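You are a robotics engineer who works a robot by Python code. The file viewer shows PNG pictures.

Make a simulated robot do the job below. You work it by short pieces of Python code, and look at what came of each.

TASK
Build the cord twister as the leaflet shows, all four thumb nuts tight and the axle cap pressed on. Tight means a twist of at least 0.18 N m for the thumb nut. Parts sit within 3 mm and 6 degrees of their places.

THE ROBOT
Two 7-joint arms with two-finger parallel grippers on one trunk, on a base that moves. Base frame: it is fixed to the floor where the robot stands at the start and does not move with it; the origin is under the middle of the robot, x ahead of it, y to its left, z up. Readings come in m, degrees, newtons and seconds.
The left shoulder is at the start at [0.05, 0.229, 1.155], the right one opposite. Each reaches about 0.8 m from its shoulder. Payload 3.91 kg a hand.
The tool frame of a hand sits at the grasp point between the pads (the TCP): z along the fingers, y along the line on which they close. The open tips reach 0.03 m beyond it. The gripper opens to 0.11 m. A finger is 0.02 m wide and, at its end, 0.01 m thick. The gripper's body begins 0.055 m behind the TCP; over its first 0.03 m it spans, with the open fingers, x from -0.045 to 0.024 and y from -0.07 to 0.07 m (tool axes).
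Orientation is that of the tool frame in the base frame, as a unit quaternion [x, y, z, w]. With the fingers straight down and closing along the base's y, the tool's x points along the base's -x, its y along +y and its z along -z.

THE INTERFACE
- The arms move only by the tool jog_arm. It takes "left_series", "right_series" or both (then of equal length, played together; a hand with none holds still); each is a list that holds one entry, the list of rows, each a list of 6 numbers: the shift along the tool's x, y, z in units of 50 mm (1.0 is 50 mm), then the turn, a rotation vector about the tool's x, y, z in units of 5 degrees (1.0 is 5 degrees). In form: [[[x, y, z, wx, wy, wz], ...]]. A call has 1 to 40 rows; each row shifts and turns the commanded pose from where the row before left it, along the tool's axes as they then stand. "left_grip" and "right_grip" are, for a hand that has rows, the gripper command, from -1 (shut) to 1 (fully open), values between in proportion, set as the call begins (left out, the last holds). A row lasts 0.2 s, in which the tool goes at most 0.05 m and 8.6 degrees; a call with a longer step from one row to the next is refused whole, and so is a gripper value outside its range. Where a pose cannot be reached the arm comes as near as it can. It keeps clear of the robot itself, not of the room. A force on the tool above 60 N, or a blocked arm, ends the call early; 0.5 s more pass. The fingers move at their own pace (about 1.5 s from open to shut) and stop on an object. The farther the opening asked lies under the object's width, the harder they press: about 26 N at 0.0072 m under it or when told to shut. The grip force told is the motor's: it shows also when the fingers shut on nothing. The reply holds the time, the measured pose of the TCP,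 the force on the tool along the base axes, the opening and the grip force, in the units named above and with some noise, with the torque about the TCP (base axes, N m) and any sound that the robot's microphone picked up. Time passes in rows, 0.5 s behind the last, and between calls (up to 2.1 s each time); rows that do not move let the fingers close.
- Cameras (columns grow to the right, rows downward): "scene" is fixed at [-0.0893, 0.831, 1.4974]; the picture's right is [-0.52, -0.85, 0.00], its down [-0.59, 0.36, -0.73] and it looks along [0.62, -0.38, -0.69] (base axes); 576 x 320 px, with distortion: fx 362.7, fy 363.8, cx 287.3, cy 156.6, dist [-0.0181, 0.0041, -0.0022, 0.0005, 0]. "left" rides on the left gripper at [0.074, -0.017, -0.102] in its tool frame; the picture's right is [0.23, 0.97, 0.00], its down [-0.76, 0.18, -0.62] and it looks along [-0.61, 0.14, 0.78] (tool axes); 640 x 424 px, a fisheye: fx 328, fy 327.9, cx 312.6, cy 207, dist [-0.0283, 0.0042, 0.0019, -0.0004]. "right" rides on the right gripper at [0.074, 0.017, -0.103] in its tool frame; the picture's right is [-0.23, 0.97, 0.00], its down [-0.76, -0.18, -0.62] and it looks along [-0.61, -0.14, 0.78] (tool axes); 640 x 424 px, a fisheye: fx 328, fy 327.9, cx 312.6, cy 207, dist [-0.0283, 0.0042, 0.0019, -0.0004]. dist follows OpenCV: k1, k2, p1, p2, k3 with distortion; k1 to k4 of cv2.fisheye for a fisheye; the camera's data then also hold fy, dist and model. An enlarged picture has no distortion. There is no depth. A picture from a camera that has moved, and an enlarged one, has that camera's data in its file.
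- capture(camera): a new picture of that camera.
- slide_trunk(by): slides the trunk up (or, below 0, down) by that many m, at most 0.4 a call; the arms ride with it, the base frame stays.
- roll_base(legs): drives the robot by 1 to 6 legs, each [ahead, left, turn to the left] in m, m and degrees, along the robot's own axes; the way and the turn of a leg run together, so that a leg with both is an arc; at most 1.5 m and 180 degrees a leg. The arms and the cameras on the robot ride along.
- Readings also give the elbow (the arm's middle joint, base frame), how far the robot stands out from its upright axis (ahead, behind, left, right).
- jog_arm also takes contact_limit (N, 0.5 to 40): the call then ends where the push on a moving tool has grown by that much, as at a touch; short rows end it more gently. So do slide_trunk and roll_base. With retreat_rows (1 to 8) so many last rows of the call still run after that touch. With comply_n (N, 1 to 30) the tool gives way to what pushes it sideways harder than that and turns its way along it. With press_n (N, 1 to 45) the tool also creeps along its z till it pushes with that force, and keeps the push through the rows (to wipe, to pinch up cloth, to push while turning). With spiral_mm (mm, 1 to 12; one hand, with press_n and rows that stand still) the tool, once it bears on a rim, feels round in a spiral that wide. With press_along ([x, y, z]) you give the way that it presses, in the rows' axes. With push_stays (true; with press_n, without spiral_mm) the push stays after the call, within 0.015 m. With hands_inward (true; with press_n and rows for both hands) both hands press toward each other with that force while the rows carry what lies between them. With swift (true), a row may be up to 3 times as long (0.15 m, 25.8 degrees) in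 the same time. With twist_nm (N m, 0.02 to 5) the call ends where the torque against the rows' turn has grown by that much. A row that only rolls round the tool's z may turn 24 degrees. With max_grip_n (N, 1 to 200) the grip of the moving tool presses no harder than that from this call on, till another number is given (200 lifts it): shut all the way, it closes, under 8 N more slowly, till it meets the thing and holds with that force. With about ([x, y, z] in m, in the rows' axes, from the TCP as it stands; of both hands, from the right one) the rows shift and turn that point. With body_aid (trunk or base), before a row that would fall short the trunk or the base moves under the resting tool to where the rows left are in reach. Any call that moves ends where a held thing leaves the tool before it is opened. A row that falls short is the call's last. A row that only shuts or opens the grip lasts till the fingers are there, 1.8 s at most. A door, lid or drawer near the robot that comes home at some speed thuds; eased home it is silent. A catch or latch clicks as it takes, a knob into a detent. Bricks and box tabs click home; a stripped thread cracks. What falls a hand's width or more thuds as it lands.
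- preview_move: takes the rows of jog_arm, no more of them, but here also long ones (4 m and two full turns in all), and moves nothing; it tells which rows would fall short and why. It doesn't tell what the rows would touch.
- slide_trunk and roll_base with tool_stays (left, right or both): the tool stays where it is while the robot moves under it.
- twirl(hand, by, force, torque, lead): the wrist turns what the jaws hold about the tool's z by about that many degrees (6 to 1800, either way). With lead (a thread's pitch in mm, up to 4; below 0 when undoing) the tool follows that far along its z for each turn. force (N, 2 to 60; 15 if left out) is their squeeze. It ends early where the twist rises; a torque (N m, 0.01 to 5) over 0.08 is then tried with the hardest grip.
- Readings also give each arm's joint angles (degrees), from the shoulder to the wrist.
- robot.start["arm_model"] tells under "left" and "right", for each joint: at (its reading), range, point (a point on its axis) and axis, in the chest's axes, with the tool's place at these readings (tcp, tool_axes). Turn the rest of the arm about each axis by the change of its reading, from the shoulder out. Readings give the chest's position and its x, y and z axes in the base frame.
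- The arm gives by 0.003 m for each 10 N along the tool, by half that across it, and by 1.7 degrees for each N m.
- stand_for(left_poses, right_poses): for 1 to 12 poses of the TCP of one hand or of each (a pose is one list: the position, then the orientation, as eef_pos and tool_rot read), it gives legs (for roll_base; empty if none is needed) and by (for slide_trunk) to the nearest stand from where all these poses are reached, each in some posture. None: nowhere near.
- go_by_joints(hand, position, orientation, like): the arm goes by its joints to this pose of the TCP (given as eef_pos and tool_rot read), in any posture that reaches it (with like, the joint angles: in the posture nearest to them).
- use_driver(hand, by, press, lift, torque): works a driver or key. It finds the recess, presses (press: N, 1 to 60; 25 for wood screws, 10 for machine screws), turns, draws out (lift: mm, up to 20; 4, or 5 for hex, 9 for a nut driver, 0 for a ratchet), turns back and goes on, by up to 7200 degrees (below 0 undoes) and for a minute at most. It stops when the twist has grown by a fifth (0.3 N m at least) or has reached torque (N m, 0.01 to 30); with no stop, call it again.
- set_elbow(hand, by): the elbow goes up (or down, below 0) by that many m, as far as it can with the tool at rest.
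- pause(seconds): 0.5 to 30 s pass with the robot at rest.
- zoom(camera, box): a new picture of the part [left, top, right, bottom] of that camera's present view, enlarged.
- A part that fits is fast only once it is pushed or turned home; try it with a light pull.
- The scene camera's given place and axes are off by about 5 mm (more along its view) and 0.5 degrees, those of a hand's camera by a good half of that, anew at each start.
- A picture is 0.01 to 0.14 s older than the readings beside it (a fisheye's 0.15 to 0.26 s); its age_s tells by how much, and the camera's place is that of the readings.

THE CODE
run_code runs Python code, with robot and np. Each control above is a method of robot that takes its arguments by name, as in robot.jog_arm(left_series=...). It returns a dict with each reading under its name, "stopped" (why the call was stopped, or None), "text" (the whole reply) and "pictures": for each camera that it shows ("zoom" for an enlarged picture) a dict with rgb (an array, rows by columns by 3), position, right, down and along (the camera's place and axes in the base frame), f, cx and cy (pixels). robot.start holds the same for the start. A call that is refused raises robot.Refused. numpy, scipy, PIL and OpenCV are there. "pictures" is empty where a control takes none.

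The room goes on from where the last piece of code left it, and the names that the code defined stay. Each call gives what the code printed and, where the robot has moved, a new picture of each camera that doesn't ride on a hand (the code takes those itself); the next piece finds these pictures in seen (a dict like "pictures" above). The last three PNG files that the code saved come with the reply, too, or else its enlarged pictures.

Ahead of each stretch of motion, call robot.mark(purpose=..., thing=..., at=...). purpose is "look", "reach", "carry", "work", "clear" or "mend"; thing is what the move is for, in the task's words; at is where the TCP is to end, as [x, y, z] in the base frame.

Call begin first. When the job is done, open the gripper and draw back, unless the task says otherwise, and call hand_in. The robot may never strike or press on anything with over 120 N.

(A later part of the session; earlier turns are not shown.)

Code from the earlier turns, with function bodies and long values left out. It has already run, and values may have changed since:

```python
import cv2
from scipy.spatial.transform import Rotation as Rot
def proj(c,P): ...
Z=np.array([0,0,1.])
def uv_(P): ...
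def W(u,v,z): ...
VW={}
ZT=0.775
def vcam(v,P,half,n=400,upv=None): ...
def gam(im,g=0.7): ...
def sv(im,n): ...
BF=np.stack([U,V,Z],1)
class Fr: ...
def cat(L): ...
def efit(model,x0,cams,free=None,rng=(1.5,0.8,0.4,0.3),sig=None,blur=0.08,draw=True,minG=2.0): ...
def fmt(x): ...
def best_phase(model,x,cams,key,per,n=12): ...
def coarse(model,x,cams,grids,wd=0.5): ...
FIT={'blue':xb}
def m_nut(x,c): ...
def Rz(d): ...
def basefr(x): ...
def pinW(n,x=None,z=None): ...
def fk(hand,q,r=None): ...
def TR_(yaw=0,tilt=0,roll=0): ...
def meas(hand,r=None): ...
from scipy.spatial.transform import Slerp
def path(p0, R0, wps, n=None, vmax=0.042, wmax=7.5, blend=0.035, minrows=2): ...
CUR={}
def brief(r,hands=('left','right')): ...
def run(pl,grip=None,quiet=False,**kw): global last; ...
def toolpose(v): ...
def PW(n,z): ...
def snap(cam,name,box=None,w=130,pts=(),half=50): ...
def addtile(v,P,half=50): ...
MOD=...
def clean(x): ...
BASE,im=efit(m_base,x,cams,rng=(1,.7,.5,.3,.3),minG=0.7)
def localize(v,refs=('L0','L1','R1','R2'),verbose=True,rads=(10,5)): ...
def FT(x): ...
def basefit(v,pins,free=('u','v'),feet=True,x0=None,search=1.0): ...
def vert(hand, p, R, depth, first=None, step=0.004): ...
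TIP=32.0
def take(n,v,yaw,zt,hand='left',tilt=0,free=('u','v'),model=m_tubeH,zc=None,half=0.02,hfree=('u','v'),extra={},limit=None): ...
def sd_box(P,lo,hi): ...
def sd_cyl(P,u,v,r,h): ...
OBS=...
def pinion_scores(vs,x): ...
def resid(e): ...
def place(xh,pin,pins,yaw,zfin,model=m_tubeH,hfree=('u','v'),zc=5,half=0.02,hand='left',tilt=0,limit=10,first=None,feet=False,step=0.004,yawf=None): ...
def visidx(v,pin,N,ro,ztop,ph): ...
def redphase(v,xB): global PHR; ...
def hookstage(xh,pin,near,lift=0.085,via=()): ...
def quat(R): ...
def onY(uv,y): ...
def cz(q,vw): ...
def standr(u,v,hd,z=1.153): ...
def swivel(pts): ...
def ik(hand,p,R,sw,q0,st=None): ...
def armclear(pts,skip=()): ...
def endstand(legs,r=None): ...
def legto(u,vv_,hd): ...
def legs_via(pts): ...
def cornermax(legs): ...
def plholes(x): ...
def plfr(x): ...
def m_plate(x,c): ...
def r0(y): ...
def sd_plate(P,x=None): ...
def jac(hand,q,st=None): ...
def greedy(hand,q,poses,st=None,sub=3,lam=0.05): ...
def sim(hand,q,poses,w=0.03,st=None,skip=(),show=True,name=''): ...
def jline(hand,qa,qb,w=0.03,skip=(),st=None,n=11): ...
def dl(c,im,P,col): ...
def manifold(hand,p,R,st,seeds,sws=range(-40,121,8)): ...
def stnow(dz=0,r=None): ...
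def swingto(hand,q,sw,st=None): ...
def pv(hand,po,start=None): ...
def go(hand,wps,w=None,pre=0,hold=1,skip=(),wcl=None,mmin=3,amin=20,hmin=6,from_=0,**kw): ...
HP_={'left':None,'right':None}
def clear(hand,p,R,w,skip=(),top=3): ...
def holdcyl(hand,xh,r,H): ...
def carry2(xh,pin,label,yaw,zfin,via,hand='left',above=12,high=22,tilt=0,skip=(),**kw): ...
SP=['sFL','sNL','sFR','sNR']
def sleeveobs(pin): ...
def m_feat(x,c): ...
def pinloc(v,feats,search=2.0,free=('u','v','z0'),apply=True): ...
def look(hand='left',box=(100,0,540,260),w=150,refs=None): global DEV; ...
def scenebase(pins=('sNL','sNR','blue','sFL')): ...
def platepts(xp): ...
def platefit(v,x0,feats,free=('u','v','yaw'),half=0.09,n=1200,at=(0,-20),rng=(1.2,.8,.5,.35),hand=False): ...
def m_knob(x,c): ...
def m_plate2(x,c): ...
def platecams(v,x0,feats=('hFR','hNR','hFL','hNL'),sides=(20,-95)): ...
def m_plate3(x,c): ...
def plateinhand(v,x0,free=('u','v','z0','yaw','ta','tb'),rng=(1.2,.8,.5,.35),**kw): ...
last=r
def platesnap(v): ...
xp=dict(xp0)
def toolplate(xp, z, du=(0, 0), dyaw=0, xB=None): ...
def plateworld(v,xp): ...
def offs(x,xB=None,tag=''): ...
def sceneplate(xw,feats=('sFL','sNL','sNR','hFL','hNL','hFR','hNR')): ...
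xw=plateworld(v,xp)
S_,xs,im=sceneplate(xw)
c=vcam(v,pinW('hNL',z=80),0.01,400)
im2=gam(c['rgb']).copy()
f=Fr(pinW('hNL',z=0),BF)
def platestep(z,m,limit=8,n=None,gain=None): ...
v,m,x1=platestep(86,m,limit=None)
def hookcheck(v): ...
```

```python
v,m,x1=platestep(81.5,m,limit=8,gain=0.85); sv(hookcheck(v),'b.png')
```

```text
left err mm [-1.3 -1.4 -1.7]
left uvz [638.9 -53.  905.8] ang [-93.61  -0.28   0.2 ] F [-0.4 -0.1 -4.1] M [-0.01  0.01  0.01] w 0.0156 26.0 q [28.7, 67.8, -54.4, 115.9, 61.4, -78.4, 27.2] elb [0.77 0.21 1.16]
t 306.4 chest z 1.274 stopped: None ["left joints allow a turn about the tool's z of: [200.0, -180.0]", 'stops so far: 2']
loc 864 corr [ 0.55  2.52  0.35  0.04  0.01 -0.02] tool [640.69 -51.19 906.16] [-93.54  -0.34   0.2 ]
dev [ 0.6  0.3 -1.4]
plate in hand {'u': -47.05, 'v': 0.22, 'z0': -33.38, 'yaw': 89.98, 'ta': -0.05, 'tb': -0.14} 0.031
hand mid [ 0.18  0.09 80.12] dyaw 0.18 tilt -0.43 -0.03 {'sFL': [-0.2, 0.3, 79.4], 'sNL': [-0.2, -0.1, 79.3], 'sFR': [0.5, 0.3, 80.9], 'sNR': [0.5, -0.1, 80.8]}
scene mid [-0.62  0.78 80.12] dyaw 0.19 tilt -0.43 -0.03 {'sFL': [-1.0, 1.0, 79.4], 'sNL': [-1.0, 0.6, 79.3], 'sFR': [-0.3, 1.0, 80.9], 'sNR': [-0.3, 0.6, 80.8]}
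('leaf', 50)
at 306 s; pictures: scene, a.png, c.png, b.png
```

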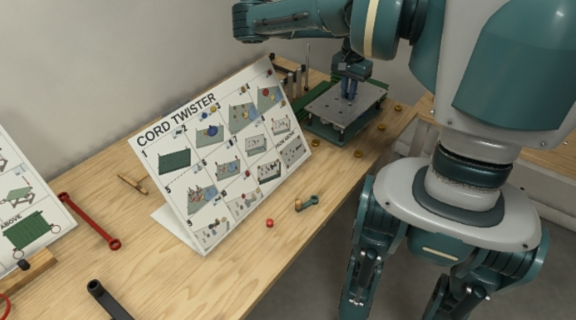

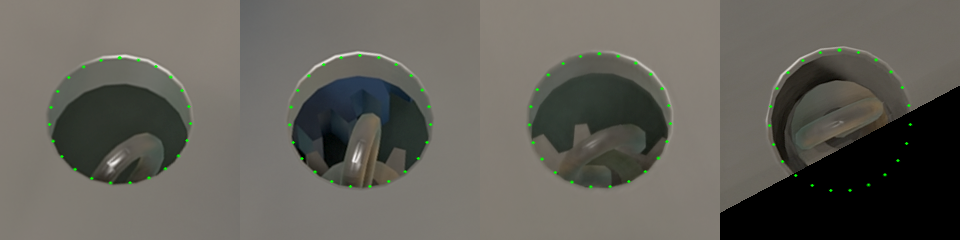

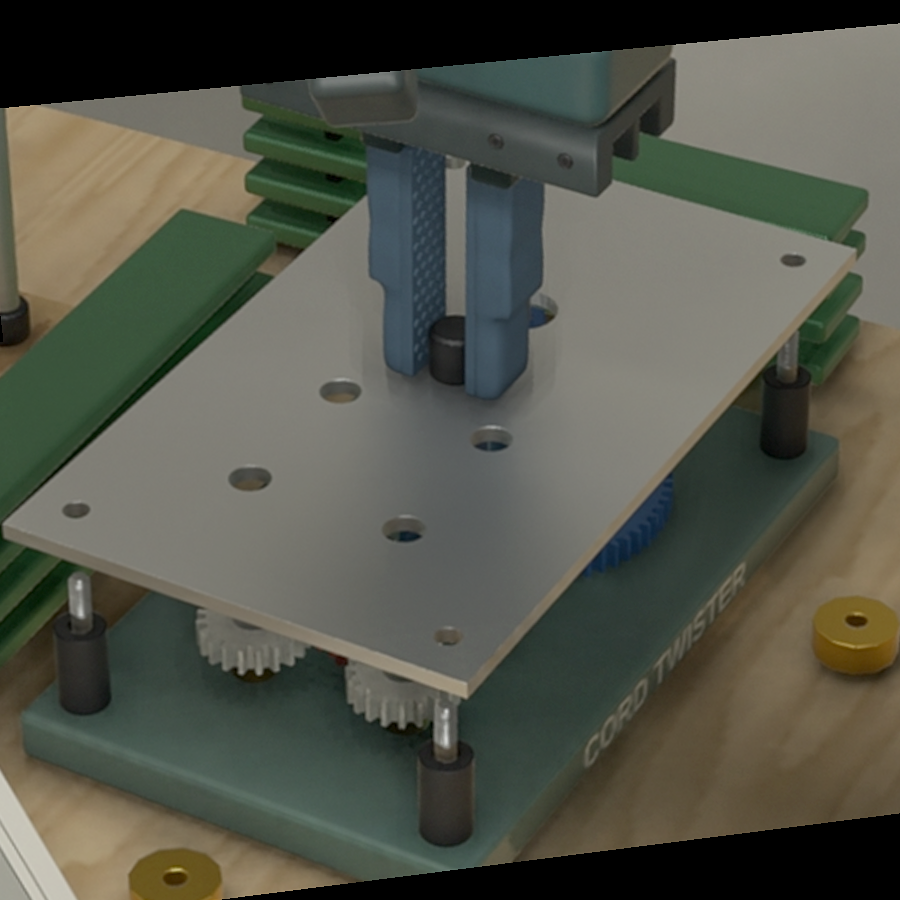

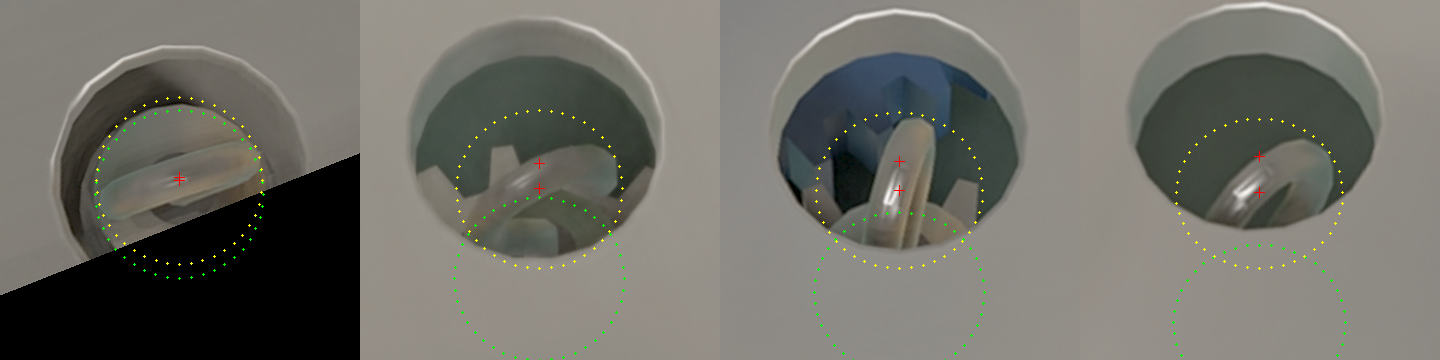

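```python
def platelook():
    v=look(box=(0,0,640,280),w=140); platesnap(v); x1,im=plateinhand(v,xp,feats=('hFR','hNR','hFL'),rng=(.8,.5,.35)); xw=plateworld(v,xp); m,dy=offs(xw,tag='hand')
    S_,xs,im3=sceneplate(xw,feats=('sFL','sNL','sNR')); offs(xs,tag='scene'); print(armclear(fk('left',last['left_joint angles'])[2],('wall',)))
    sv(cv2.resize(gam(v.base['rgb']),(960,636)),'a.png'); sv(gam(vcam(S_,basefr(BASE).w([0,-45,50]),0.13,900)['rgb']),'c.png'); return v,m,x1
p0,R0_=CUR['left']; Rt=Slerp([0,1],Rot.from_matrix([R0_,toolplate(xp,44)[1]]))(0.4).as_matrix()
tip0=p0+R0_[:,2]*0.033; p1=tip0-Rt[:,2]*0.033-0.002*Z
r=run(vert('left',p1,Rt,0.0355,step=0.003),contact_limit=10)
v,m,x1=platelook()
```

```text
left err mm [-1.4 -0.   2.2]
left uvz [639.3 -51.3 870.9] ang [-93.7   -0.09   0.07] F [0.2 0.7 2.5] M [-0.03 -0.03 -0.05] w 0.0156 26.2 q [26.3, 65.0, -56.1, 111.2, 58.1, -74.7, 26.0] elb [0.77 0.21 1.15]
t 309.4 chest z 1.275 stopped: None ["left joints allow a turn about the tool's z of: [200.0, -210.0]", 'stops so far: 2']
loc 630 corr [ 0.5   1.55  0.02  0.01 -0.03  0.04] tool [641.28 -51.4  869.91] [-93.57  -0.19   0.13]
dev [ 0.6 -0.1  1.3]
plate in hand {'u': -47.2, 'v': 0.15, 'z0': -33.17, 'yaw': 89.94, 'ta': 0.07, 'tb': 0.15} 0.027
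hand mid [ 0.73 -0.01 43.87] dyaw 0.15 tilt -0.27 0.02 {'sFL': [0.5, 0.1, 43.4], 'sNL': [0.4, -0.2, 43.4], 'sFR': [1.0, 0.1, 44.3], 'sNR': [1.0, -0.2, 44.4]}
scene mid [ 0.88 -0.22 43.87] dyaw -0.24 tilt -0.27 0.02 {'sFL': [1.3, -0.5, 43.4], 'sNL': [1.3, -0.0, 43.4], 'sFR': [0.4, -0.4, 44.3], 'sNR': [0.5, 0.1, 44.4]}
('leaf', 37)
at 309 s; pictures: scene, a.png, c.png
```

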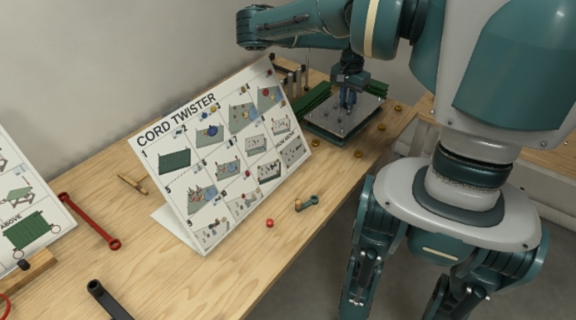

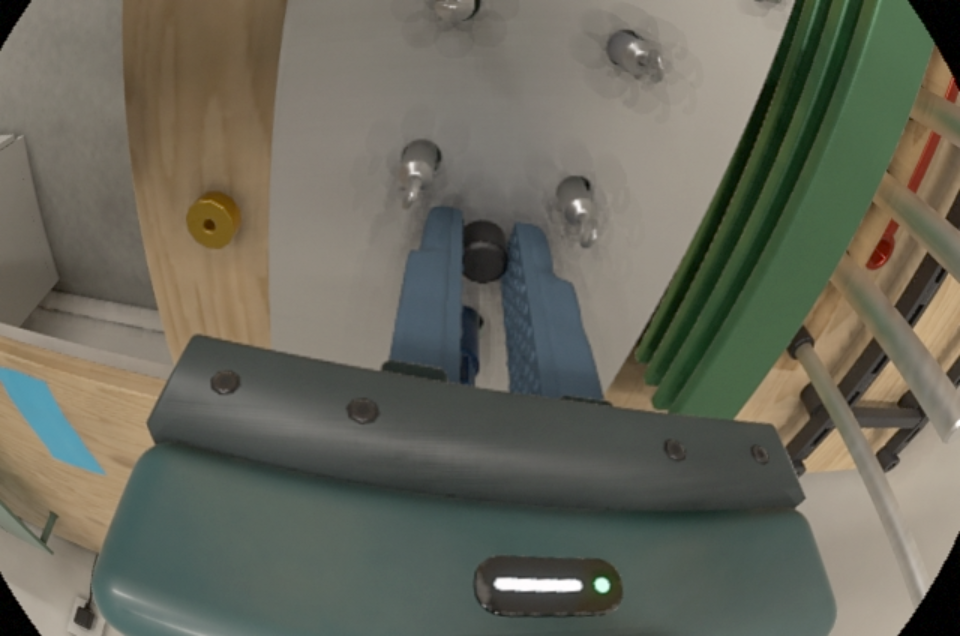

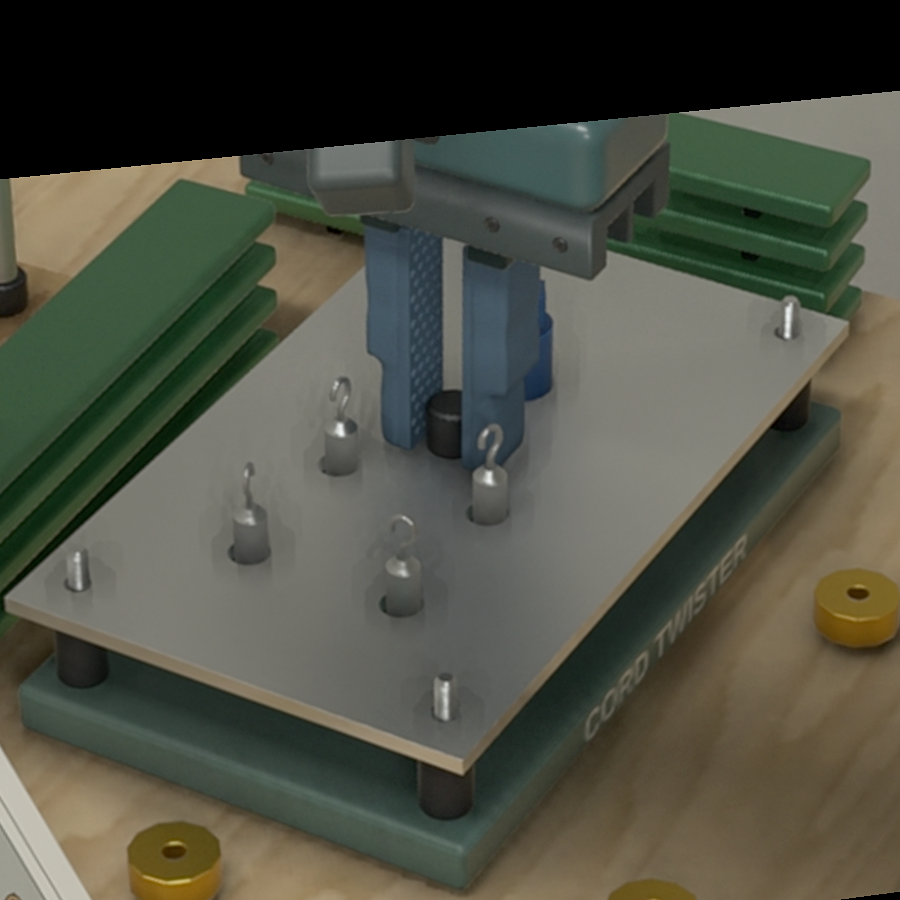

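```python
HP_['left']=None
def sd_top(P):
    f=basefr(BASE); Pw=(P+[0,0,ZT*1e3])@BF.T*1e-3; q=(Pw-f.o)@f.R*1e3; return sd_box(q,(-72.1,-164.2,0),(72.1,74.1,49))
OBS['top']=sd_top; kb_=uv_(basefr(BASE).w([0,-48,0]))*1e3; bl_=uv_(pinW('blue'))*1e3
OBS['knob']=lambda P: sd_cyl(P,kb_[0],kb_[1],8,65); OBS['blue']=lambda P: np.minimum(sd_cyl(P,bl_[0],bl_[1],9.4,82),sd_cyl(P,bl_[0],bl_[1],3,92))
OBS['cap']=lambda P: sd_cyl(P,576.2,410,9,13)
for k in ('red','yel'): OBS.pop(k,None)
for n in ('n1','n2','n3','n4'):
    print(n,[(yw,clear('left',PW(n,2.5+TIP),TR_(yw),0.038,(n,),1)[0]) for yw in range(-120,121,30)])
for n in SP:
    print(n,[(yw,clear('left',pinW(n,z=51.5+TIP),TR_(yw),0.033,(n,'top'),1)[0]) for yw in range(-180,180,30)])
q=np.array(last['left_joint angles']); cur=CUR['left']
def chain(q,cur,wps,w,name,skip=(),st=None,**kw):
    po=path(*cur,wps,blend=0.025,**kw); q,*_=sim('left',q,po,w,st,skip=skip,name=name); return q,wps[-1]
for n,s,y0,y1 in (('n3','sFR',0,40),('n4','sNR',0,30),('n2','sNL',0,15),('n1','sFL',60,45)):
    g=PW(n,2.5+TIP); t=pinW(s,z=63+TIP); hi=ZT+0.135
    q,cur=chain(q,cur,[(np.r_[cur[0][:2],hi],cur[1]),(np.r_[g[:2],hi if n in('n3','n4','n1') else ZT+0.10],TR_(y0)),(g,TR_(y0))],0.038,n,skip=(n,'top','knob')+tuple(SP))
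    q,cur=chain(q,cur,[(np.r_[g[:2],hi if n in('n3','n4','n1') else ZT+0.10],TR_(y0)),(t+0.025*Z,TR_(y1)),(t-0.012*Z,TR_(y1))],0.025,'  '+s,skip=(n,s,'top'))
```

```text
n1 [(-120, ('leaf', 5.9)), (-90, ('leaf', 17.9)), (-60, ('leaf', -1.7)), (-30, ('leaf', -1.6)), (0, ('top', -0.9)), (30, ('baseplate', -0.6)), (60, ('baseplate', 6.3)), (90, ('leaf', 17.9)), (120, ('leaf', -1.7))]
n2 [(-120, ('baseplate', 6.8)), (-90, ('baseplate', 8.1)), (-60, ('baseplate', 7.0)), (-30, ('baseplate', 20.1)), (0, ('baseplate', 27.1)), (30, ('baseplate', 13.6)), (60, ('baseplate', 6.8)), (90, ('baseplate', 8.1)), (120, ('baseplate', 7.0))]
n3 [(-120, ('top', 4.8)), (-90, ('top', 5.4)), (-60, ('baseplate', 5.8)), (-30, ('baseplate', 12.7)), (0, ('baseplate', 26.1)), (30, ('top', 12.5)), (60, ('top', 4.8)), (90, ('top', 5.4)), (120, ('baseplate', 5.8))]
n4 [(-120, ('slatB', 20.4)), (-90, ('slatB', 21.2)), (-60, ('baseplate', 17.3)), (-30, ('baseplate', 17.4)), (0, ('top', 25.8)), (30, ('slatB', 27.2)), (60, ('slatB', 20.4)), (90, ('slatB', 21.2)), (120, ('baseplate', 17.3))]
sFL [(-180, ('hFL', 18.3)), (-150, ('slatA', 11.6)), (-120, ('leaf', -1.1)), (-90, ('slatA', 7.2)), (-60, ('slatA', 5.6)), (-30, ('hFL', 8.3)), (0, ('hFL', 18.3)), (30, ('slatA', 11.6)), (60, ('slatA', 5.6)), (90, ('slatA', 7.2)), (120, ('slatA', 5.6)), (150, ('hFL', 8.3))]
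sNL [(-180, ('hNL', 14.5)), (-150, ('hNL', 9.4)), (-120, ('hNL', 8.3)), (-90, ('hNL', 19.1)), (-60, ('hNL', 27.1)), (-30, ('hNL', 24.5)), (0, ('hNL', 14.5)), (30, ('hNL', 9.4)), (60, ('hNL', 8.3)), (90, ('hNL', 19.1)), (120, ('hNL', 27.1)), (150, ('hNL', 24.5))]
sFR [(-180, ('slatB', 16.1)), (-150, ('slatB', 15.1)), (-120, ('slatB', 21.1)), (-90, ('slatA', 25.2)), (-60, ('slatB', 21.1)), (-30, ('slatB', 15.1)), (0, ('slatB', 16.1)), (30, ('slatB', 15.1)), (60, ('slatB', 21.1)), (90, ('slatA', 25.2)), (120, ('slatB', 21.1)), (150, ('slatB', 15.1))]
sNR [(-180, ('slatB', 22.0)), (-150, ('slatB', 21.0)), (-120, ('slatB', 28.0)), (-90, ('baseplate', 33.5)), (-60, ('baseplate', 33.5)), (-30, ('slatB', 24.5)), (0, ('slatB', 22.0)), (30, ('slatB', 21.0)), (60, ('slatB', 28.0)), (90, ('baseplate', 33.5)), (120, ('baseplate', 33.5)), (150, ('slatB', 24.5))]
n3 rows 19 end q [ 20.  41. -52. 105.  41. -86. 126.] sw -31 margin J6 16 @14 arm ((9, 'leaf'), 11) hand ((5.5, 'hFR'), 0) maxstep 9.0
  sFR rows 11 end q [ 29.  44. -36.  84.  51. -89. 137.] sw -30 margin J6 16 @3 arm ((12, 'leaf'), 5) hand ((12.6, 'blue'), 6) maxstep 7.0
n4 rows 11 end q [ 37.  26. -54.  77.  44. -85. 115.] sw -36 margin J6 16 @6 arm ((15, 'leaf'), 1) hand ((14.4, 'slatB'), 0) maxstep 6.0
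  sNR rows 10 end q [ 28.  37. -42.  96.  45. -93. 144.] sw -35 margin J6 16 @4 arm ((30, 'leaf'), 7) hand ((23.8, 'slatB'), 9) maxstep 6.0
n2 rows 11 end q [ -2.  58. -52. 128.  30. -77. 138.] sw -16 margin J4 6 @7 arm ((5, 'leaf'), 5) hand ((20.5, 'slatB'), 0) maxstep 8.0
  sNL rows 7 end q [ -4.  72. -42. 131.  45. -72. 147.] sw 2 margin J4 5 @2 arm ((10, 'leaf'), 0) hand ((12.1, 'hNL'), 6) maxstep 7.0
n1 rows 12 end q [-11.  82. -47. 122.  43. -51. 189.] sw 30 margin J7 -22 @8 arm ((48, 'leaf'), 11) hand ((6.3, 'baseplate'), 10) maxstep 9.0
  sFL rows 8 end q [ -9.  87. -35. 117.  63. -54. 159.] sw 24 margin J7 -22 @2 arm ((43, 'leaf'), 7) hand ((9.6, 'baseplate'), 0) maxstep 16.0
at 309 s; pictures: none, as the robot has not moved
```

```python
def seq(q,cur,st,Y):
    for n,s,y0,y1 in Y:
        g=PW(n,2.5+TIP); t=pinW(s,z=63+TIP); hi=ZT+0.135; h2=hi if n in('n3',) else ZT+0.10
        q,cur=chain(q,cur,[(np.r_[cur[0][:2],hi if n in ('n3','n2') else ZT+0.115],cur[1]),(np.r_[g[:2],h2],TR_(y0)),(g,TR_(y0))],0.038,n,skip=(n,'top','knob')+tuple(SP),st=st)
        q,cur=chain(q,cur,[(np.r_[g[:2],h2],TR_(y0)),(t+0.025*Z,TR_(y1)),(t-0.012*Z,TR_(y1))],0.025,'  '+s,skip=(n,s,'top'),st=st)
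    g=PW('crank',2+TIP); t=pinW('blue',z=72+TIP)
    q,cur=chain(q,cur,[(np.r_[cur[0][:2],ZT+0.115],cur[1]),(W(0.58,0.12,ZT+0.11),TR_(-18)),(g+0.035*Z,TR_(-18)),(g,TR_(-18))],0.036,'crank',skip=('crank','top')+tuple(SP)+('n1','n2'),st=st)
    return q,cur
q0_=np.array(last['left_joint angles']); Y=(('n3','sFR',0,20),('n4','sNR',0,20),('n2','sNL',0,10),('n1','sFL',-90,40))
for sw in (25,):
    q1,pts=swingto('left',q0_,sw); print('elbow by',pts[3][2]-fk('left',q0_)[2][3][2],q1.round(0)); seq(q1,CUR['left'],None,Y)
for u_,v_,hd in ((0.10,0.213,-76.8),(0.10,0.10,-50)):
    st=standr(u_,v_,hd,1.275); print('stand',u_,v_,hd); p,R_,_=fk('left',q0_,st); seq(q0_,(p,R_),st,Y)
```

```text
elbow by 0.09782444878917906 [  84.   65. -126.  111.   69.  -53.   38.]
n3 rows 19 end q [  69.   45. -116.  105.   61.  -57.  150.] sw 15 margin J3 21 @0 arm ((108, 'leaf'), 18) hand ((5.5, 'hFR'), 0) maxstep 9.0
  sFR rows 10 end q [  76.   54. -110.   84.   84.  -58.  130.] sw 19 margin J7 22 @1 arm ((104, 'thin'), 9) hand ((13.5, 'blue'), 5) maxstep 8.0
n4 rows 9 end q [  71.   30. -111.   77.   79.  -57.  131.] sw 14 margin J3 36 @8 arm ((109, 'thin'), 0) hand ((8.2, 'slatB'), 4) maxstep 6.0
  sNR rows 8 end q [  76.   46. -112.   96.   75.  -60.  153.] sw 15 margin J7 19 @5 arm ((132, 'leaf'), 7) hand ((24.3, 'slatB'), 7) maxstep 7.0
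n2 rows 11 end q [  62.   58. -127.  128.   34.  -59.  168.] sw 21 margin J7 4 @10 arm ((66, 'leaf'), 10) hand ((20.7, 'slatB'), 0) maxstep 9.0
  sNL rows 7 end q [  73.   75. -126.  131.   46.  -57.  158.] sw 25 margin J7 4 @0 arm ((69, 'leaf'), 0) hand ((12.9, 'hNL'), 6) maxstep 8.0
n1 rows 18 end q [  71.   81. -135.  122.   41.  -43.   51.] sw 43 margin J4 8 @2 arm ((50, 'leaf'), 17) hand ((10.3, 'hNL'), 0) maxstep 9.0
  sFL rows 22 end q [  84.   87. -131.  117.   64.  -50.  156.] sw 29 margin J4 12 @2 arm ((47, 'leaf'), 21) hand ((11.4, 'slatA'), 20) maxstep 7.0
crank rows 16 end q [  42.   69. -150.  134.  -18.  -61.  176.] sw 151 margin J3 -6 @13 arm ((51, 'leaf'), 0) hand ((7.9, 'slatA'), 0) maxstep 14.0
stand 0.1 0.213 -76.8
n3 rows 19 end q [ 22.  56. -48.  95.  55. -74. 107.] sw -11 margin J4 27 @2 arm ((128, 'blue'), 18) hand ((26.1, 'baseplate'), 17) maxstep 7.0
  sFR rows 10 end q [ 42.  49. -42.  54.  61. -79.  93.] sw -21 margin J6 30 @3 arm ((110, 'thin'), 9) hand ((13.5, 'blue'), 5) maxstep 13.0
n4 rows 9 end q [ 40.  36. -51.  66.  53. -78.  96.] sw -26 margin J6 29 @5 arm ((114, 'thin'), 0) hand ((8.2, 'slatB'), 4) maxstep 6.0
  sNR rows 8 end q [ 33.  50. -43.  81.  58. -83. 115.] sw -20 margin J6 27 @4 arm ((134, 'slatB'), 0) hand ((24.3, 'slatB'), 7) maxstep 6.0
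n2 rows 11 end q [ -2.  80. -49. 116.  51. -53. 121.] sw 24 margin J4 19 @7 arm ((131, 'leaf'), 3) hand ((20.7, 'slatB'), 0) maxstep 9.0
  sNL rows 7 end q [  0.  91. -46. 113.  69. -48. 118.] sw 31 margin J4 19 @2 arm ((140, 'hNL'), 0) hand ((12.9, 'hNL'), 6) maxstep 8.0
n1 rows 18 end q [ -7.  90. -49. 100.  77. -36.   3.] sw 44 margin J4 27 @1 arm ((63, 'leaf'), 17) hand ((10.3, 'hNL'), 0) maxstep 9.0
  sFL rows 22 end q [ -1.  88. -39.  90.  88. -50. 118.] sw 30 margin J4 36 @2 arm ((67, 'leaf'), 0) hand ((11.4, 'slatA'), 20) maxstep 7.0
crank rows 16 end q [  13.   97. -107.  121.   -8.  -24.  154.] sw 95 margin J4 16 @11 arm ((73, 'leaf'), 0) hand ((7.9, 'slatA'), 0) maxstep 18.0
stand 0.1 0.1 -50
n3 rows 15 end q [ 29.  37. -54.  93.  45. -84.  93.] sw -30 margin J6 18 @10 arm ((128, 'blue'), 14) hand ((20.8, 'hNL'), 0) maxstep 8.0
  sFR rows 10 end q [ 52.  24. -48.  48.  50. -83.  84.] sw -36 margin J6 18 @3 arm ((110, 'thin'), 9) hand ((13.5, 'blue'), 5) maxstep 14.0
n4 rows 9 end q [ 44.  16. -57.  64.  44. -83.  88.] sw -38 margin J6 23 @5 arm ((114, 'thin'), 0) hand ((8.2, 'slatB'), 4) maxstep 7.0
  sNR rows 8 end q [ 40.  28. -49.  79.  46. -91. 104.] sw -37 margin J6 20 @4 arm ((134, 'slatB'), 0) hand ((24.3, 'slatB'), 7) maxstep 6.0
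n2 rows 11 end q [  8.  62. -47. 114.  47. -72.  95.] sw -7 margin J6 17 @2 arm ((134, 'hNL'), 10) hand ((20.7, 'slatB'), 0) maxstep 9.0
  sNL rows 7 end q [ 14.  65. -41. 110.  58. -77.  96.] sw -7 margin J4 22 @2 arm ((140, 'hNL'), 0) hand ((12.9, 'hNL'), 6) maxstep 5.0
n1 rows 18 end q [ 17.  68. -49.  95.  64. -63. -17.] sw 5 margin J4 31 @1 arm ((63, 'leaf'), 17) hand ((10.3, 'hNL'), 0) maxstep 8.0
  sFL rows 22 end q [ 25.  58. -37.  84.  62. -80. 104.] sw -14 margin J6 32 @19 arm ((67, 'leaf'), 0) hand ((11.4, 'slatA'), 20) maxstep 7.0
crank rows 16 end q [ -8.  96. -66. 117.  39. -26.  88.] sw 66 margin J4 20 @11 arm ((70, 'leaf'), 0) hand ((7.9, 'slatA'), 0) maxstep 11.0
at 309 s; pictures: none, as the robot has not moved
```

```python
p0,R0_=CUR['left']; pu=np.r_[p0[:2],ZT+0.155]
robot.mark(purpose='clear',thing='top plate',at=pu.tolist())
r=go('left',[(p0+0.052*Z,R0_),(pu,TR_(-66))],w=0.038,pre=2,hold=0,skip=('top','knob'),blend=0.015,hmin=4)
leg=legto(0.131,0.184,-76.8); print(leg)
robot.mark(purpose='reach',thing='thumb nut',at=PW('n3',2.5+TIP).tolist())
r=robot.roll_base(legs=[leg]); last=r; brief(r); print(r['robot x, y, heading'],uv_(np.array(r['chest position'])))
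CUR['left']=meas('left',r); CUR['right']=meas('right',r)
v=look(); sv(cv2.resize(gam(v.base['rgb']),(960,636)),'a.png')
S_=snap('scene','Sx',pts=[pinW('blue',z=50),pinW('hNL',z=40)],half=48); xBs,ims=basefit(S_,['sFL','sNL','sNR','sFR'],('u','v','yaw'),feet=False); sv(gam(vcam(S_,basefr(BASE).w([0,-45,50]),0.13,900)['rgb']),'c.png')
```

```text
sim rows 7 end q [ 29.  70. -49. 119.  66. -83.  54.] sw -6 margin J4 25 @6 arm ((41, 'leaf'), 0) hand ((5.5, 'hFR'), 0) maxstep 7.0
left err mm [-0.8 -0.4 -0.4]
left uvz [640.5 -51.8 942.3] ang [-66.16   0.19   0.17] F [-0.1 -0.7 -0.1] M [ 0.02 -0.01 -0.03] w 0.0375 0.1 q [29.0, 69.1, -48.8, 118.8, 65.4, -84.0, 54.3] elb [0.78 0.21 1.17]
t 312.5 chest z 1.2748 stopped: None ["left joints allow a turn about the tool's z of: [230.0, -120.0]", 'stops so far: 2']
q-pred [-0. -1.  1. -0. -0. -1. -0.] arm ('leaf', 59)
[0.0006871852010150669, -0.12171971482656878, 0.0]
left uvz [524.6 -80.7 940.9] ang [-66.16   0.19   0.17] F [-0.7 -0.1 -0.6] M [ 0.01  0.01 -0.03] w 0.0375 0.1 q [28.9, 69.1, -48.8, 118.9, 65.3, -84.0, 54.2] elb [0.66 0.19 1.17]
right uvz [ 113.7 -234.9 1233.4] ang [-87.92  -0.28  -0.23] F [ 0.3 -0.1  0.1] M [0.02 0.01 0.03] w 0.0296 0.1 q [107.9, 34.8, -84.0, 105.7, -71.4, 101.3, -95.2] elb [-0.18 -0.2   1.36]
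t 314.3 chest z 1.2748 stopped: None ['stops so far: 2']
[0.0513, 0.2224, -54.4] [0.1319 0.1843 1.2748]
loc 585 corr [-1.24  0.91 -1.18  0.16  0.11  0.01] tool [523.83 -81.34 940.76] [-66.11   0.37   0.08]
dev [-0.7 -0.7 -0.1]
base {'u': np.float64(0.11), 'v': np.float64(0.06), 'yaw': np.float64(0.02)} 0.076
at 314 s; pictures: scene, a.png, c.png
```

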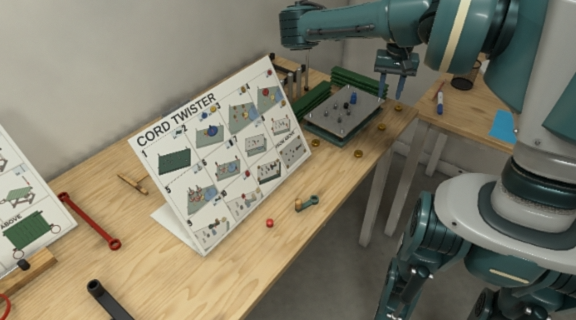

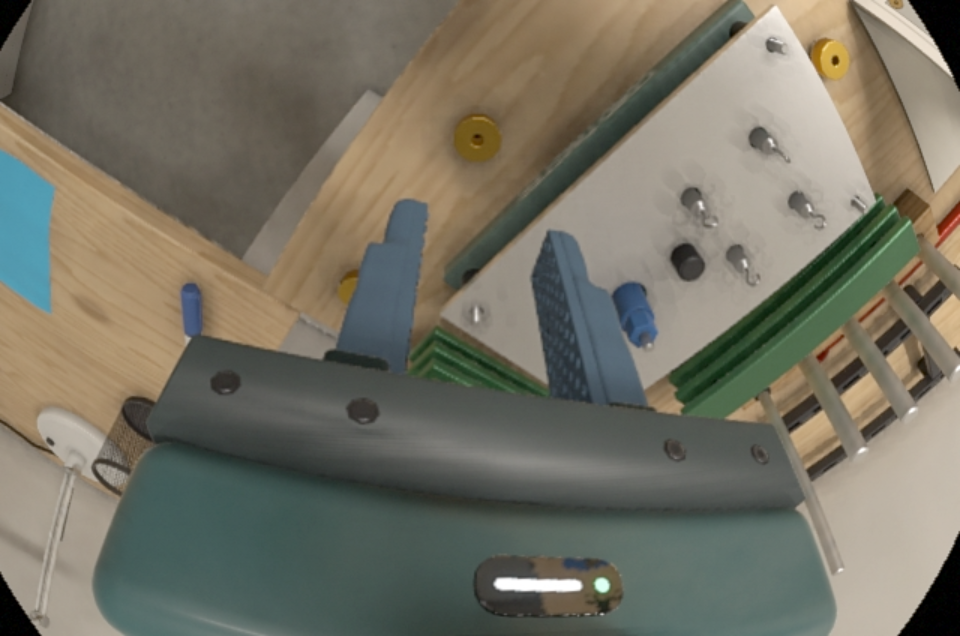

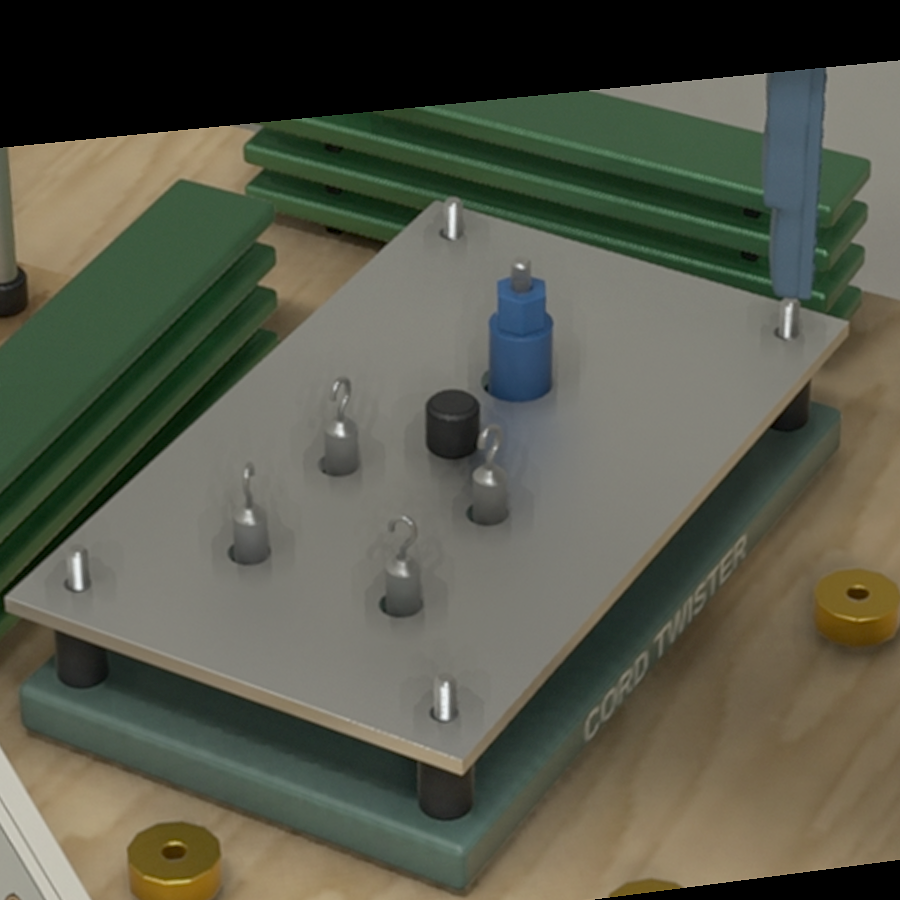

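```python
v.name='L14'; VW['L14']=v; addtile(v,pinW('blue',z=76),35); addtile(v,PW('n3',8),35)
g=PW('n3',2.5+TIP); Rr=TR_(-12)
r=go('left',[(g+0.05*Z,TR_(-20)),(g+0.018*Z,Rr)],skip=('n3',),blend=0.015,hmin=10)
v=look(); addtile(v,PW('n3',8),45)
x=dict(FIT['n3'],H=14.0); cs=[vcam(vw,PW('n3',8),0.019,600) for vw in (v,VW['L14'],VW['L12'])]
sv(np.hstack([gam(c['rgb']) for c in cs]),'a.png')
```

```text
sim rows 10 end q [ 18.  60. -48. 106.  54. -75. 103.] sw -10 margin J4 25 @0 arm ((102, 'leaf'), 7) hand ((20.4, 'baseplate'), 9) maxstep 7.0
left err mm [-0.7  0.1  0.5]
left uvz [524.7 -82.2 840.7] ang [-12.13  -0.11  -0.01] F [-0.2 -0.3  0.1] M [0.   0.01 0.  ] w 0.0375 0.0 q [17.7, 59.4, -47.6, 106.2, 53.3, -75.7, 103.0] elb [0.63 0.19 1.11]
t 316.6 chest z 1.2745 stopped: None ["left joints allow a turn about the tool's z of: [280.0, -120.0]", 'stops so far: 2']
q-pred [-1. -0.  1. -0. -0. -0. -0.] arm ('leaf', 104)
loc 588 corr [-0.96  0.74  3.31  0.32 -0.   -0.81] tool [526.   -82.46 843.2 ] [-12.89  -0.12   0.3 ]
dev [ 0.6 -0.2  3. ]
at 317 s; pictures: scene, a.png
```

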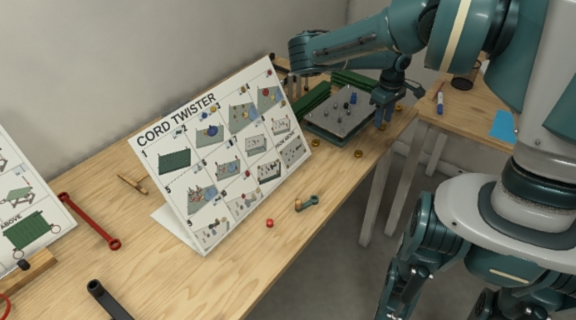

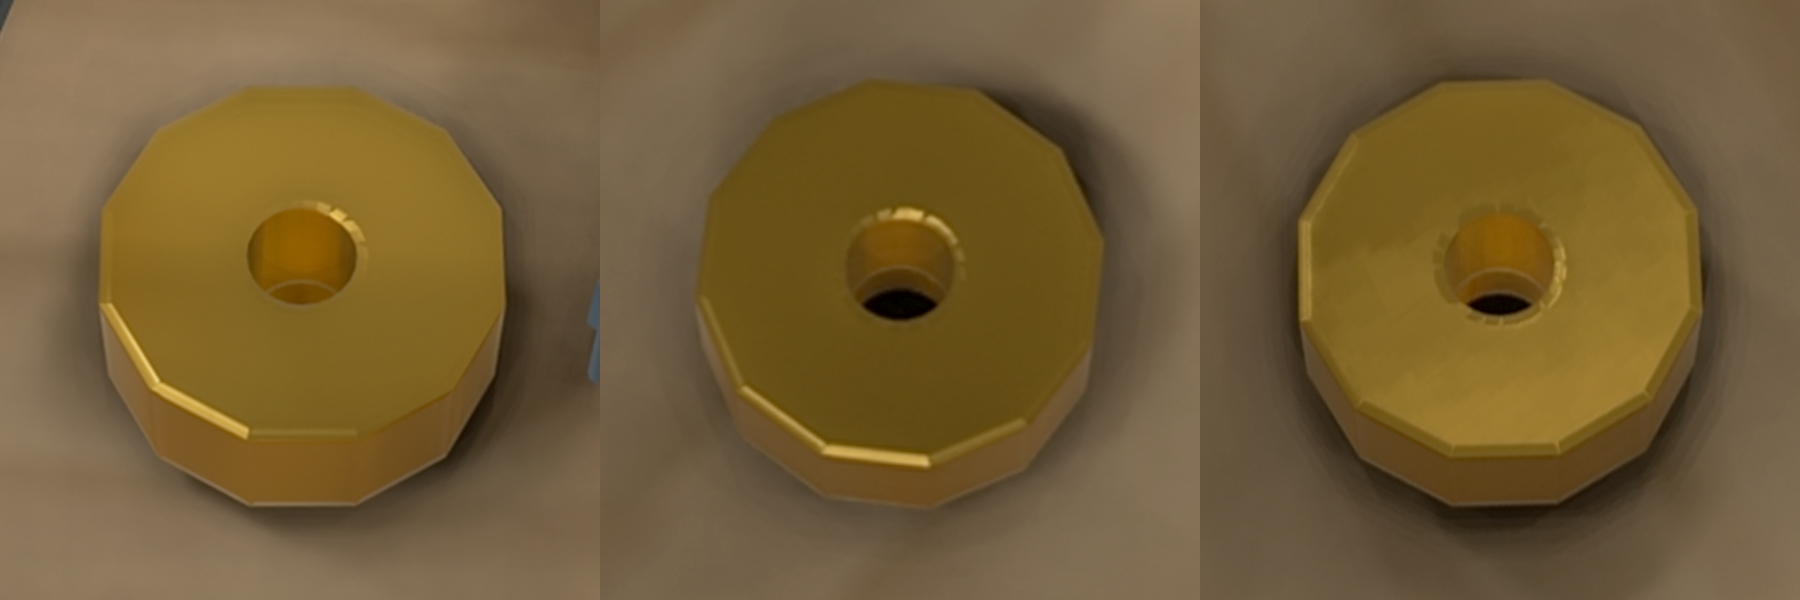

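```python
def m_nut2(x,c):
    f=FT(x); cp=c['position']; az=np.degrees(f.az(cp)[0]); ph=x['ph']; mid=c.setdefault('mid',ph+15+30*np.arange(12)-az); cs_=np.cos(np.radians(mid))
    far=[i for i in range(12) if cs_[i]<c.get('cf',0.0)]; near=[i for i in range(12) if cs_[i]>c.get('cn',0.45)]
    L=[f.poly(12,x['R'],ph,x['H']-x['cc'],k=4,idx=far),f.poly(12,x['R'],ph,x['zb']+x['cc'],k=4,idx=near)]
    if c.get('hole',True): L.append(f.circ(cp,x['rh'],x['H']-x['cc'],110,250,n=12))
    return cat(L)
x0=dict(clean(FIT['n3']),H=14.,R=12.8,zb=3.,cc=0.5,rh=3.25)
cs=[vcam(vw,PW('n3',8),0.019,600) for vw in (VW['L14'],VW['L12'])]+[vcam(snap('scene','Sx',pts=[PW('n3',8)],half=48),PW('n3',8),0.019,600)]
x0['ph']=best_phase(m_nut,x0,cs[:2],'ph',30,15); x0=coarse(m_nut2,x0,cs,dict(zb=np.arange(-3,4.1,1)),0.3); print(x0['zb'])
x,im=efit(m_nut2,x0,cs,free=('u','v','ph','R','H','zb','rh'),rng=(1,.7,.5,.3,.25),minG=0.8); print(fmt(x)); xn=x
c=vcam(v,PW('n3',8),0.019,600); x1,im1=efit(m_nut2,dict(x,z0=0),[c],free=('u','v','z0','ph'),rng=(1,.7,.5,.3,.25),minG=0.8); print(fmt(x1))
sv(np.hstack([cv2.resize(i,(480,480)) for i in im+im1]),'a.png')
for refs in (('L12','L14'),('L5',),('L0',),('R1',),('R2',),('L10',)):
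    v2=snap('left','Lx'); v2.tiles=v.tiles; localize(v2,refs)
```

```text
4.0
{'u': 525.4, 'v': -82.22, 'rh': 3.44, 'H': 14.54, 'R': 12.86, 'ph': 19.14, 'zb': 3.85, 'cc': 0.5, '_rms': 0.03}
{'u': 525.5, 'v': -82.35, 'rh': 3.44, 'H': 14.54, 'R': 12.86, 'ph': 19.07, 'zb': 3.85, 'cc': 0.5, '_rms': 0.02, 'z0': -0.58}
loc 252 corr [-0.81  0.62  3.28  0.35  0.01 -0.78] tool [526.09 -82.53 843.16] [-12.87  -0.11   0.33]
loc 196 corr [-0.81  0.86  3.05  0.32  0.   -0.79] tool [526.17 -82.39 842.92] [-12.88  -0.11   0.29]
loc 190 corr [-1.03  0.71  3.45  0.32 -0.   -0.8 ] tool [525.91 -82.46 843.33] [-12.88  -0.12   0.29]
loc 96 corr [-0.86  0.75  2.64  0.17 -0.03 -0.67] tool [526.02 -82.59 842.47] [-12.76  -0.13   0.14]
loc 33 corr [-0.46  0.09  0.85  0.03 -0.02 -0.07] tool [525.97 -82.74 840.57] [-12.16  -0.09   0.  ]
loc 25 corr [-0.19 -0.58  1.05 -0.02 -0.05 -0.11] tool [525.99 -83.62 840.78] [-12.2   -0.11  -0.05]
at 317 s; pictures: a.png
```

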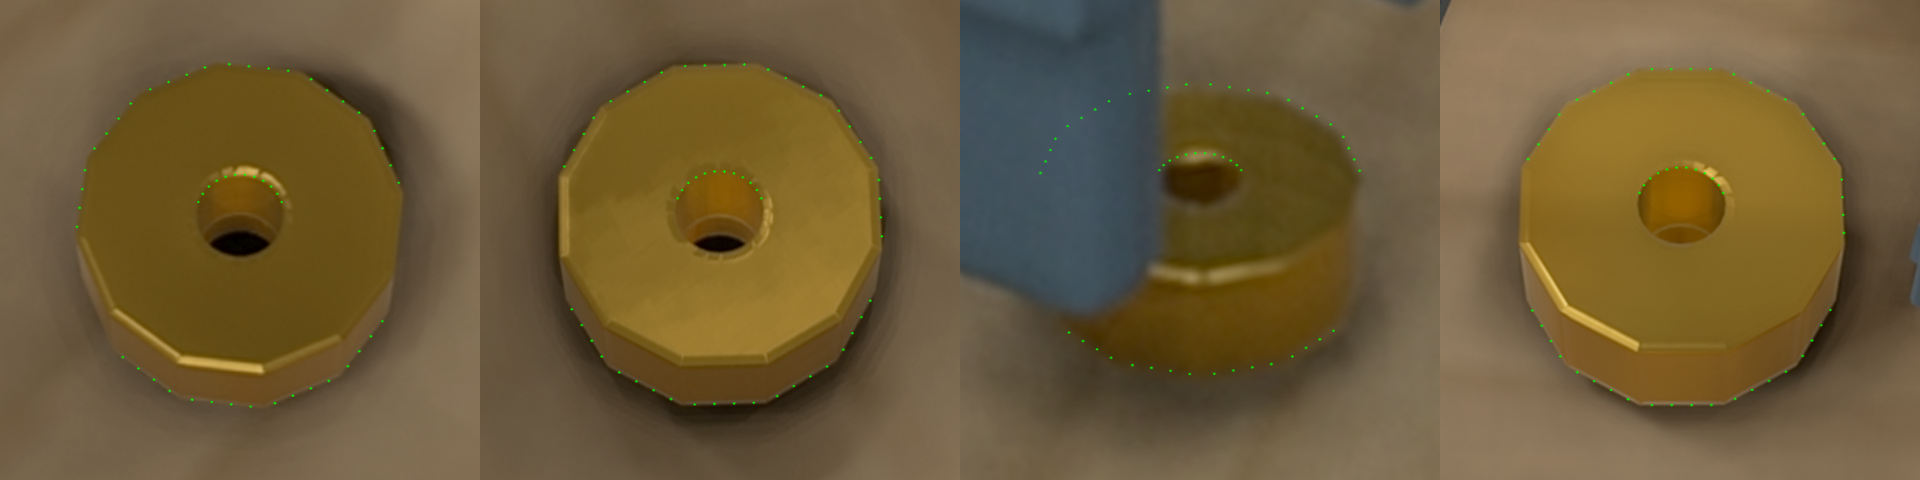

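```python
NUT=dict(rh=3.42,H=14.4,R=12.86,zb=3.85,cc=0.5)
for n in ('n1','n2','n3','n4'): FIT[n].update(NUT)
FIT['n3'].update(u=xn['u'],v=xn['v'],ph=xn['ph']); MOD['n1']=MOD['n2']=MOD['n3']=MOD['n4']=m_nut2
def m_nutH(x,c):
    c.setdefault('cf',-0.6); c.setdefault('cn',0.6); return m_nut2(x,c)
def flatyaw(n,near): return near+((FIT[n]['ph']+15-near+15)%30-15)
yaw=flatyaw('n3',0); print(yaw); DEV=np.zeros(3)
v,xh,im0=take('n3',v,yaw,3.4,free=('u','v','ph'),model=m_nutH,zc=8,half=0.024,hfree=('u','v','ph')); del OBS['n3']; holdcyl('left',xh,12.9,14)
sv(np.hstack([cv2.resize(gam(v.base['rgb']),(680,450)),im0]),'a.png')
```

```text
4.141763030938037
n3 {'u': np.float64(-0.14), 'v': np.float64(-0.14), 'ph': np.float64(-0.06)} 0.024
F [-0.9, -0.2, 0.2] None
left uvz [524.9 -82.4 820.2] ang [ 4.96  0.3  -0.28] F [-0.6  0.4 -0.1] M [0.02 0.01 0.02] w 0.0238 25.8 q [14.6, 56.5, -45.2, 103.1, 50.9, -74.3, 118.0] elb [0.62 0.19 1.1 ]
t 318.4 chest z 1.2744 stopped: None ["left joints allow a turn about the tool's z of: [300.0, -110.0]", 'stops so far: 2']
loc 377 corr [-0.18  0.65 -0.49  0.03  0.02  0.  ] tool [525.17 -82.71 819.45] [ 5.06  0.31 -0.21]
dev [-0.1 -0.4 -3.7]
expected in hand [  0.29   0.46 -31.74]
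{'u': 0.35, 'v': 0.02, 'rh': 3.42, 'H': 14.4, 'R': 12.86, 'ph': 14.1, 'zb': 3.85, 'cc': 0.5, 'z0': -31.74, 'ta': 0.0, 'tb': 0.0, '_hand': 1.0, '_rms': 0.04}
at 318 s; pictures: scene, a.png
```

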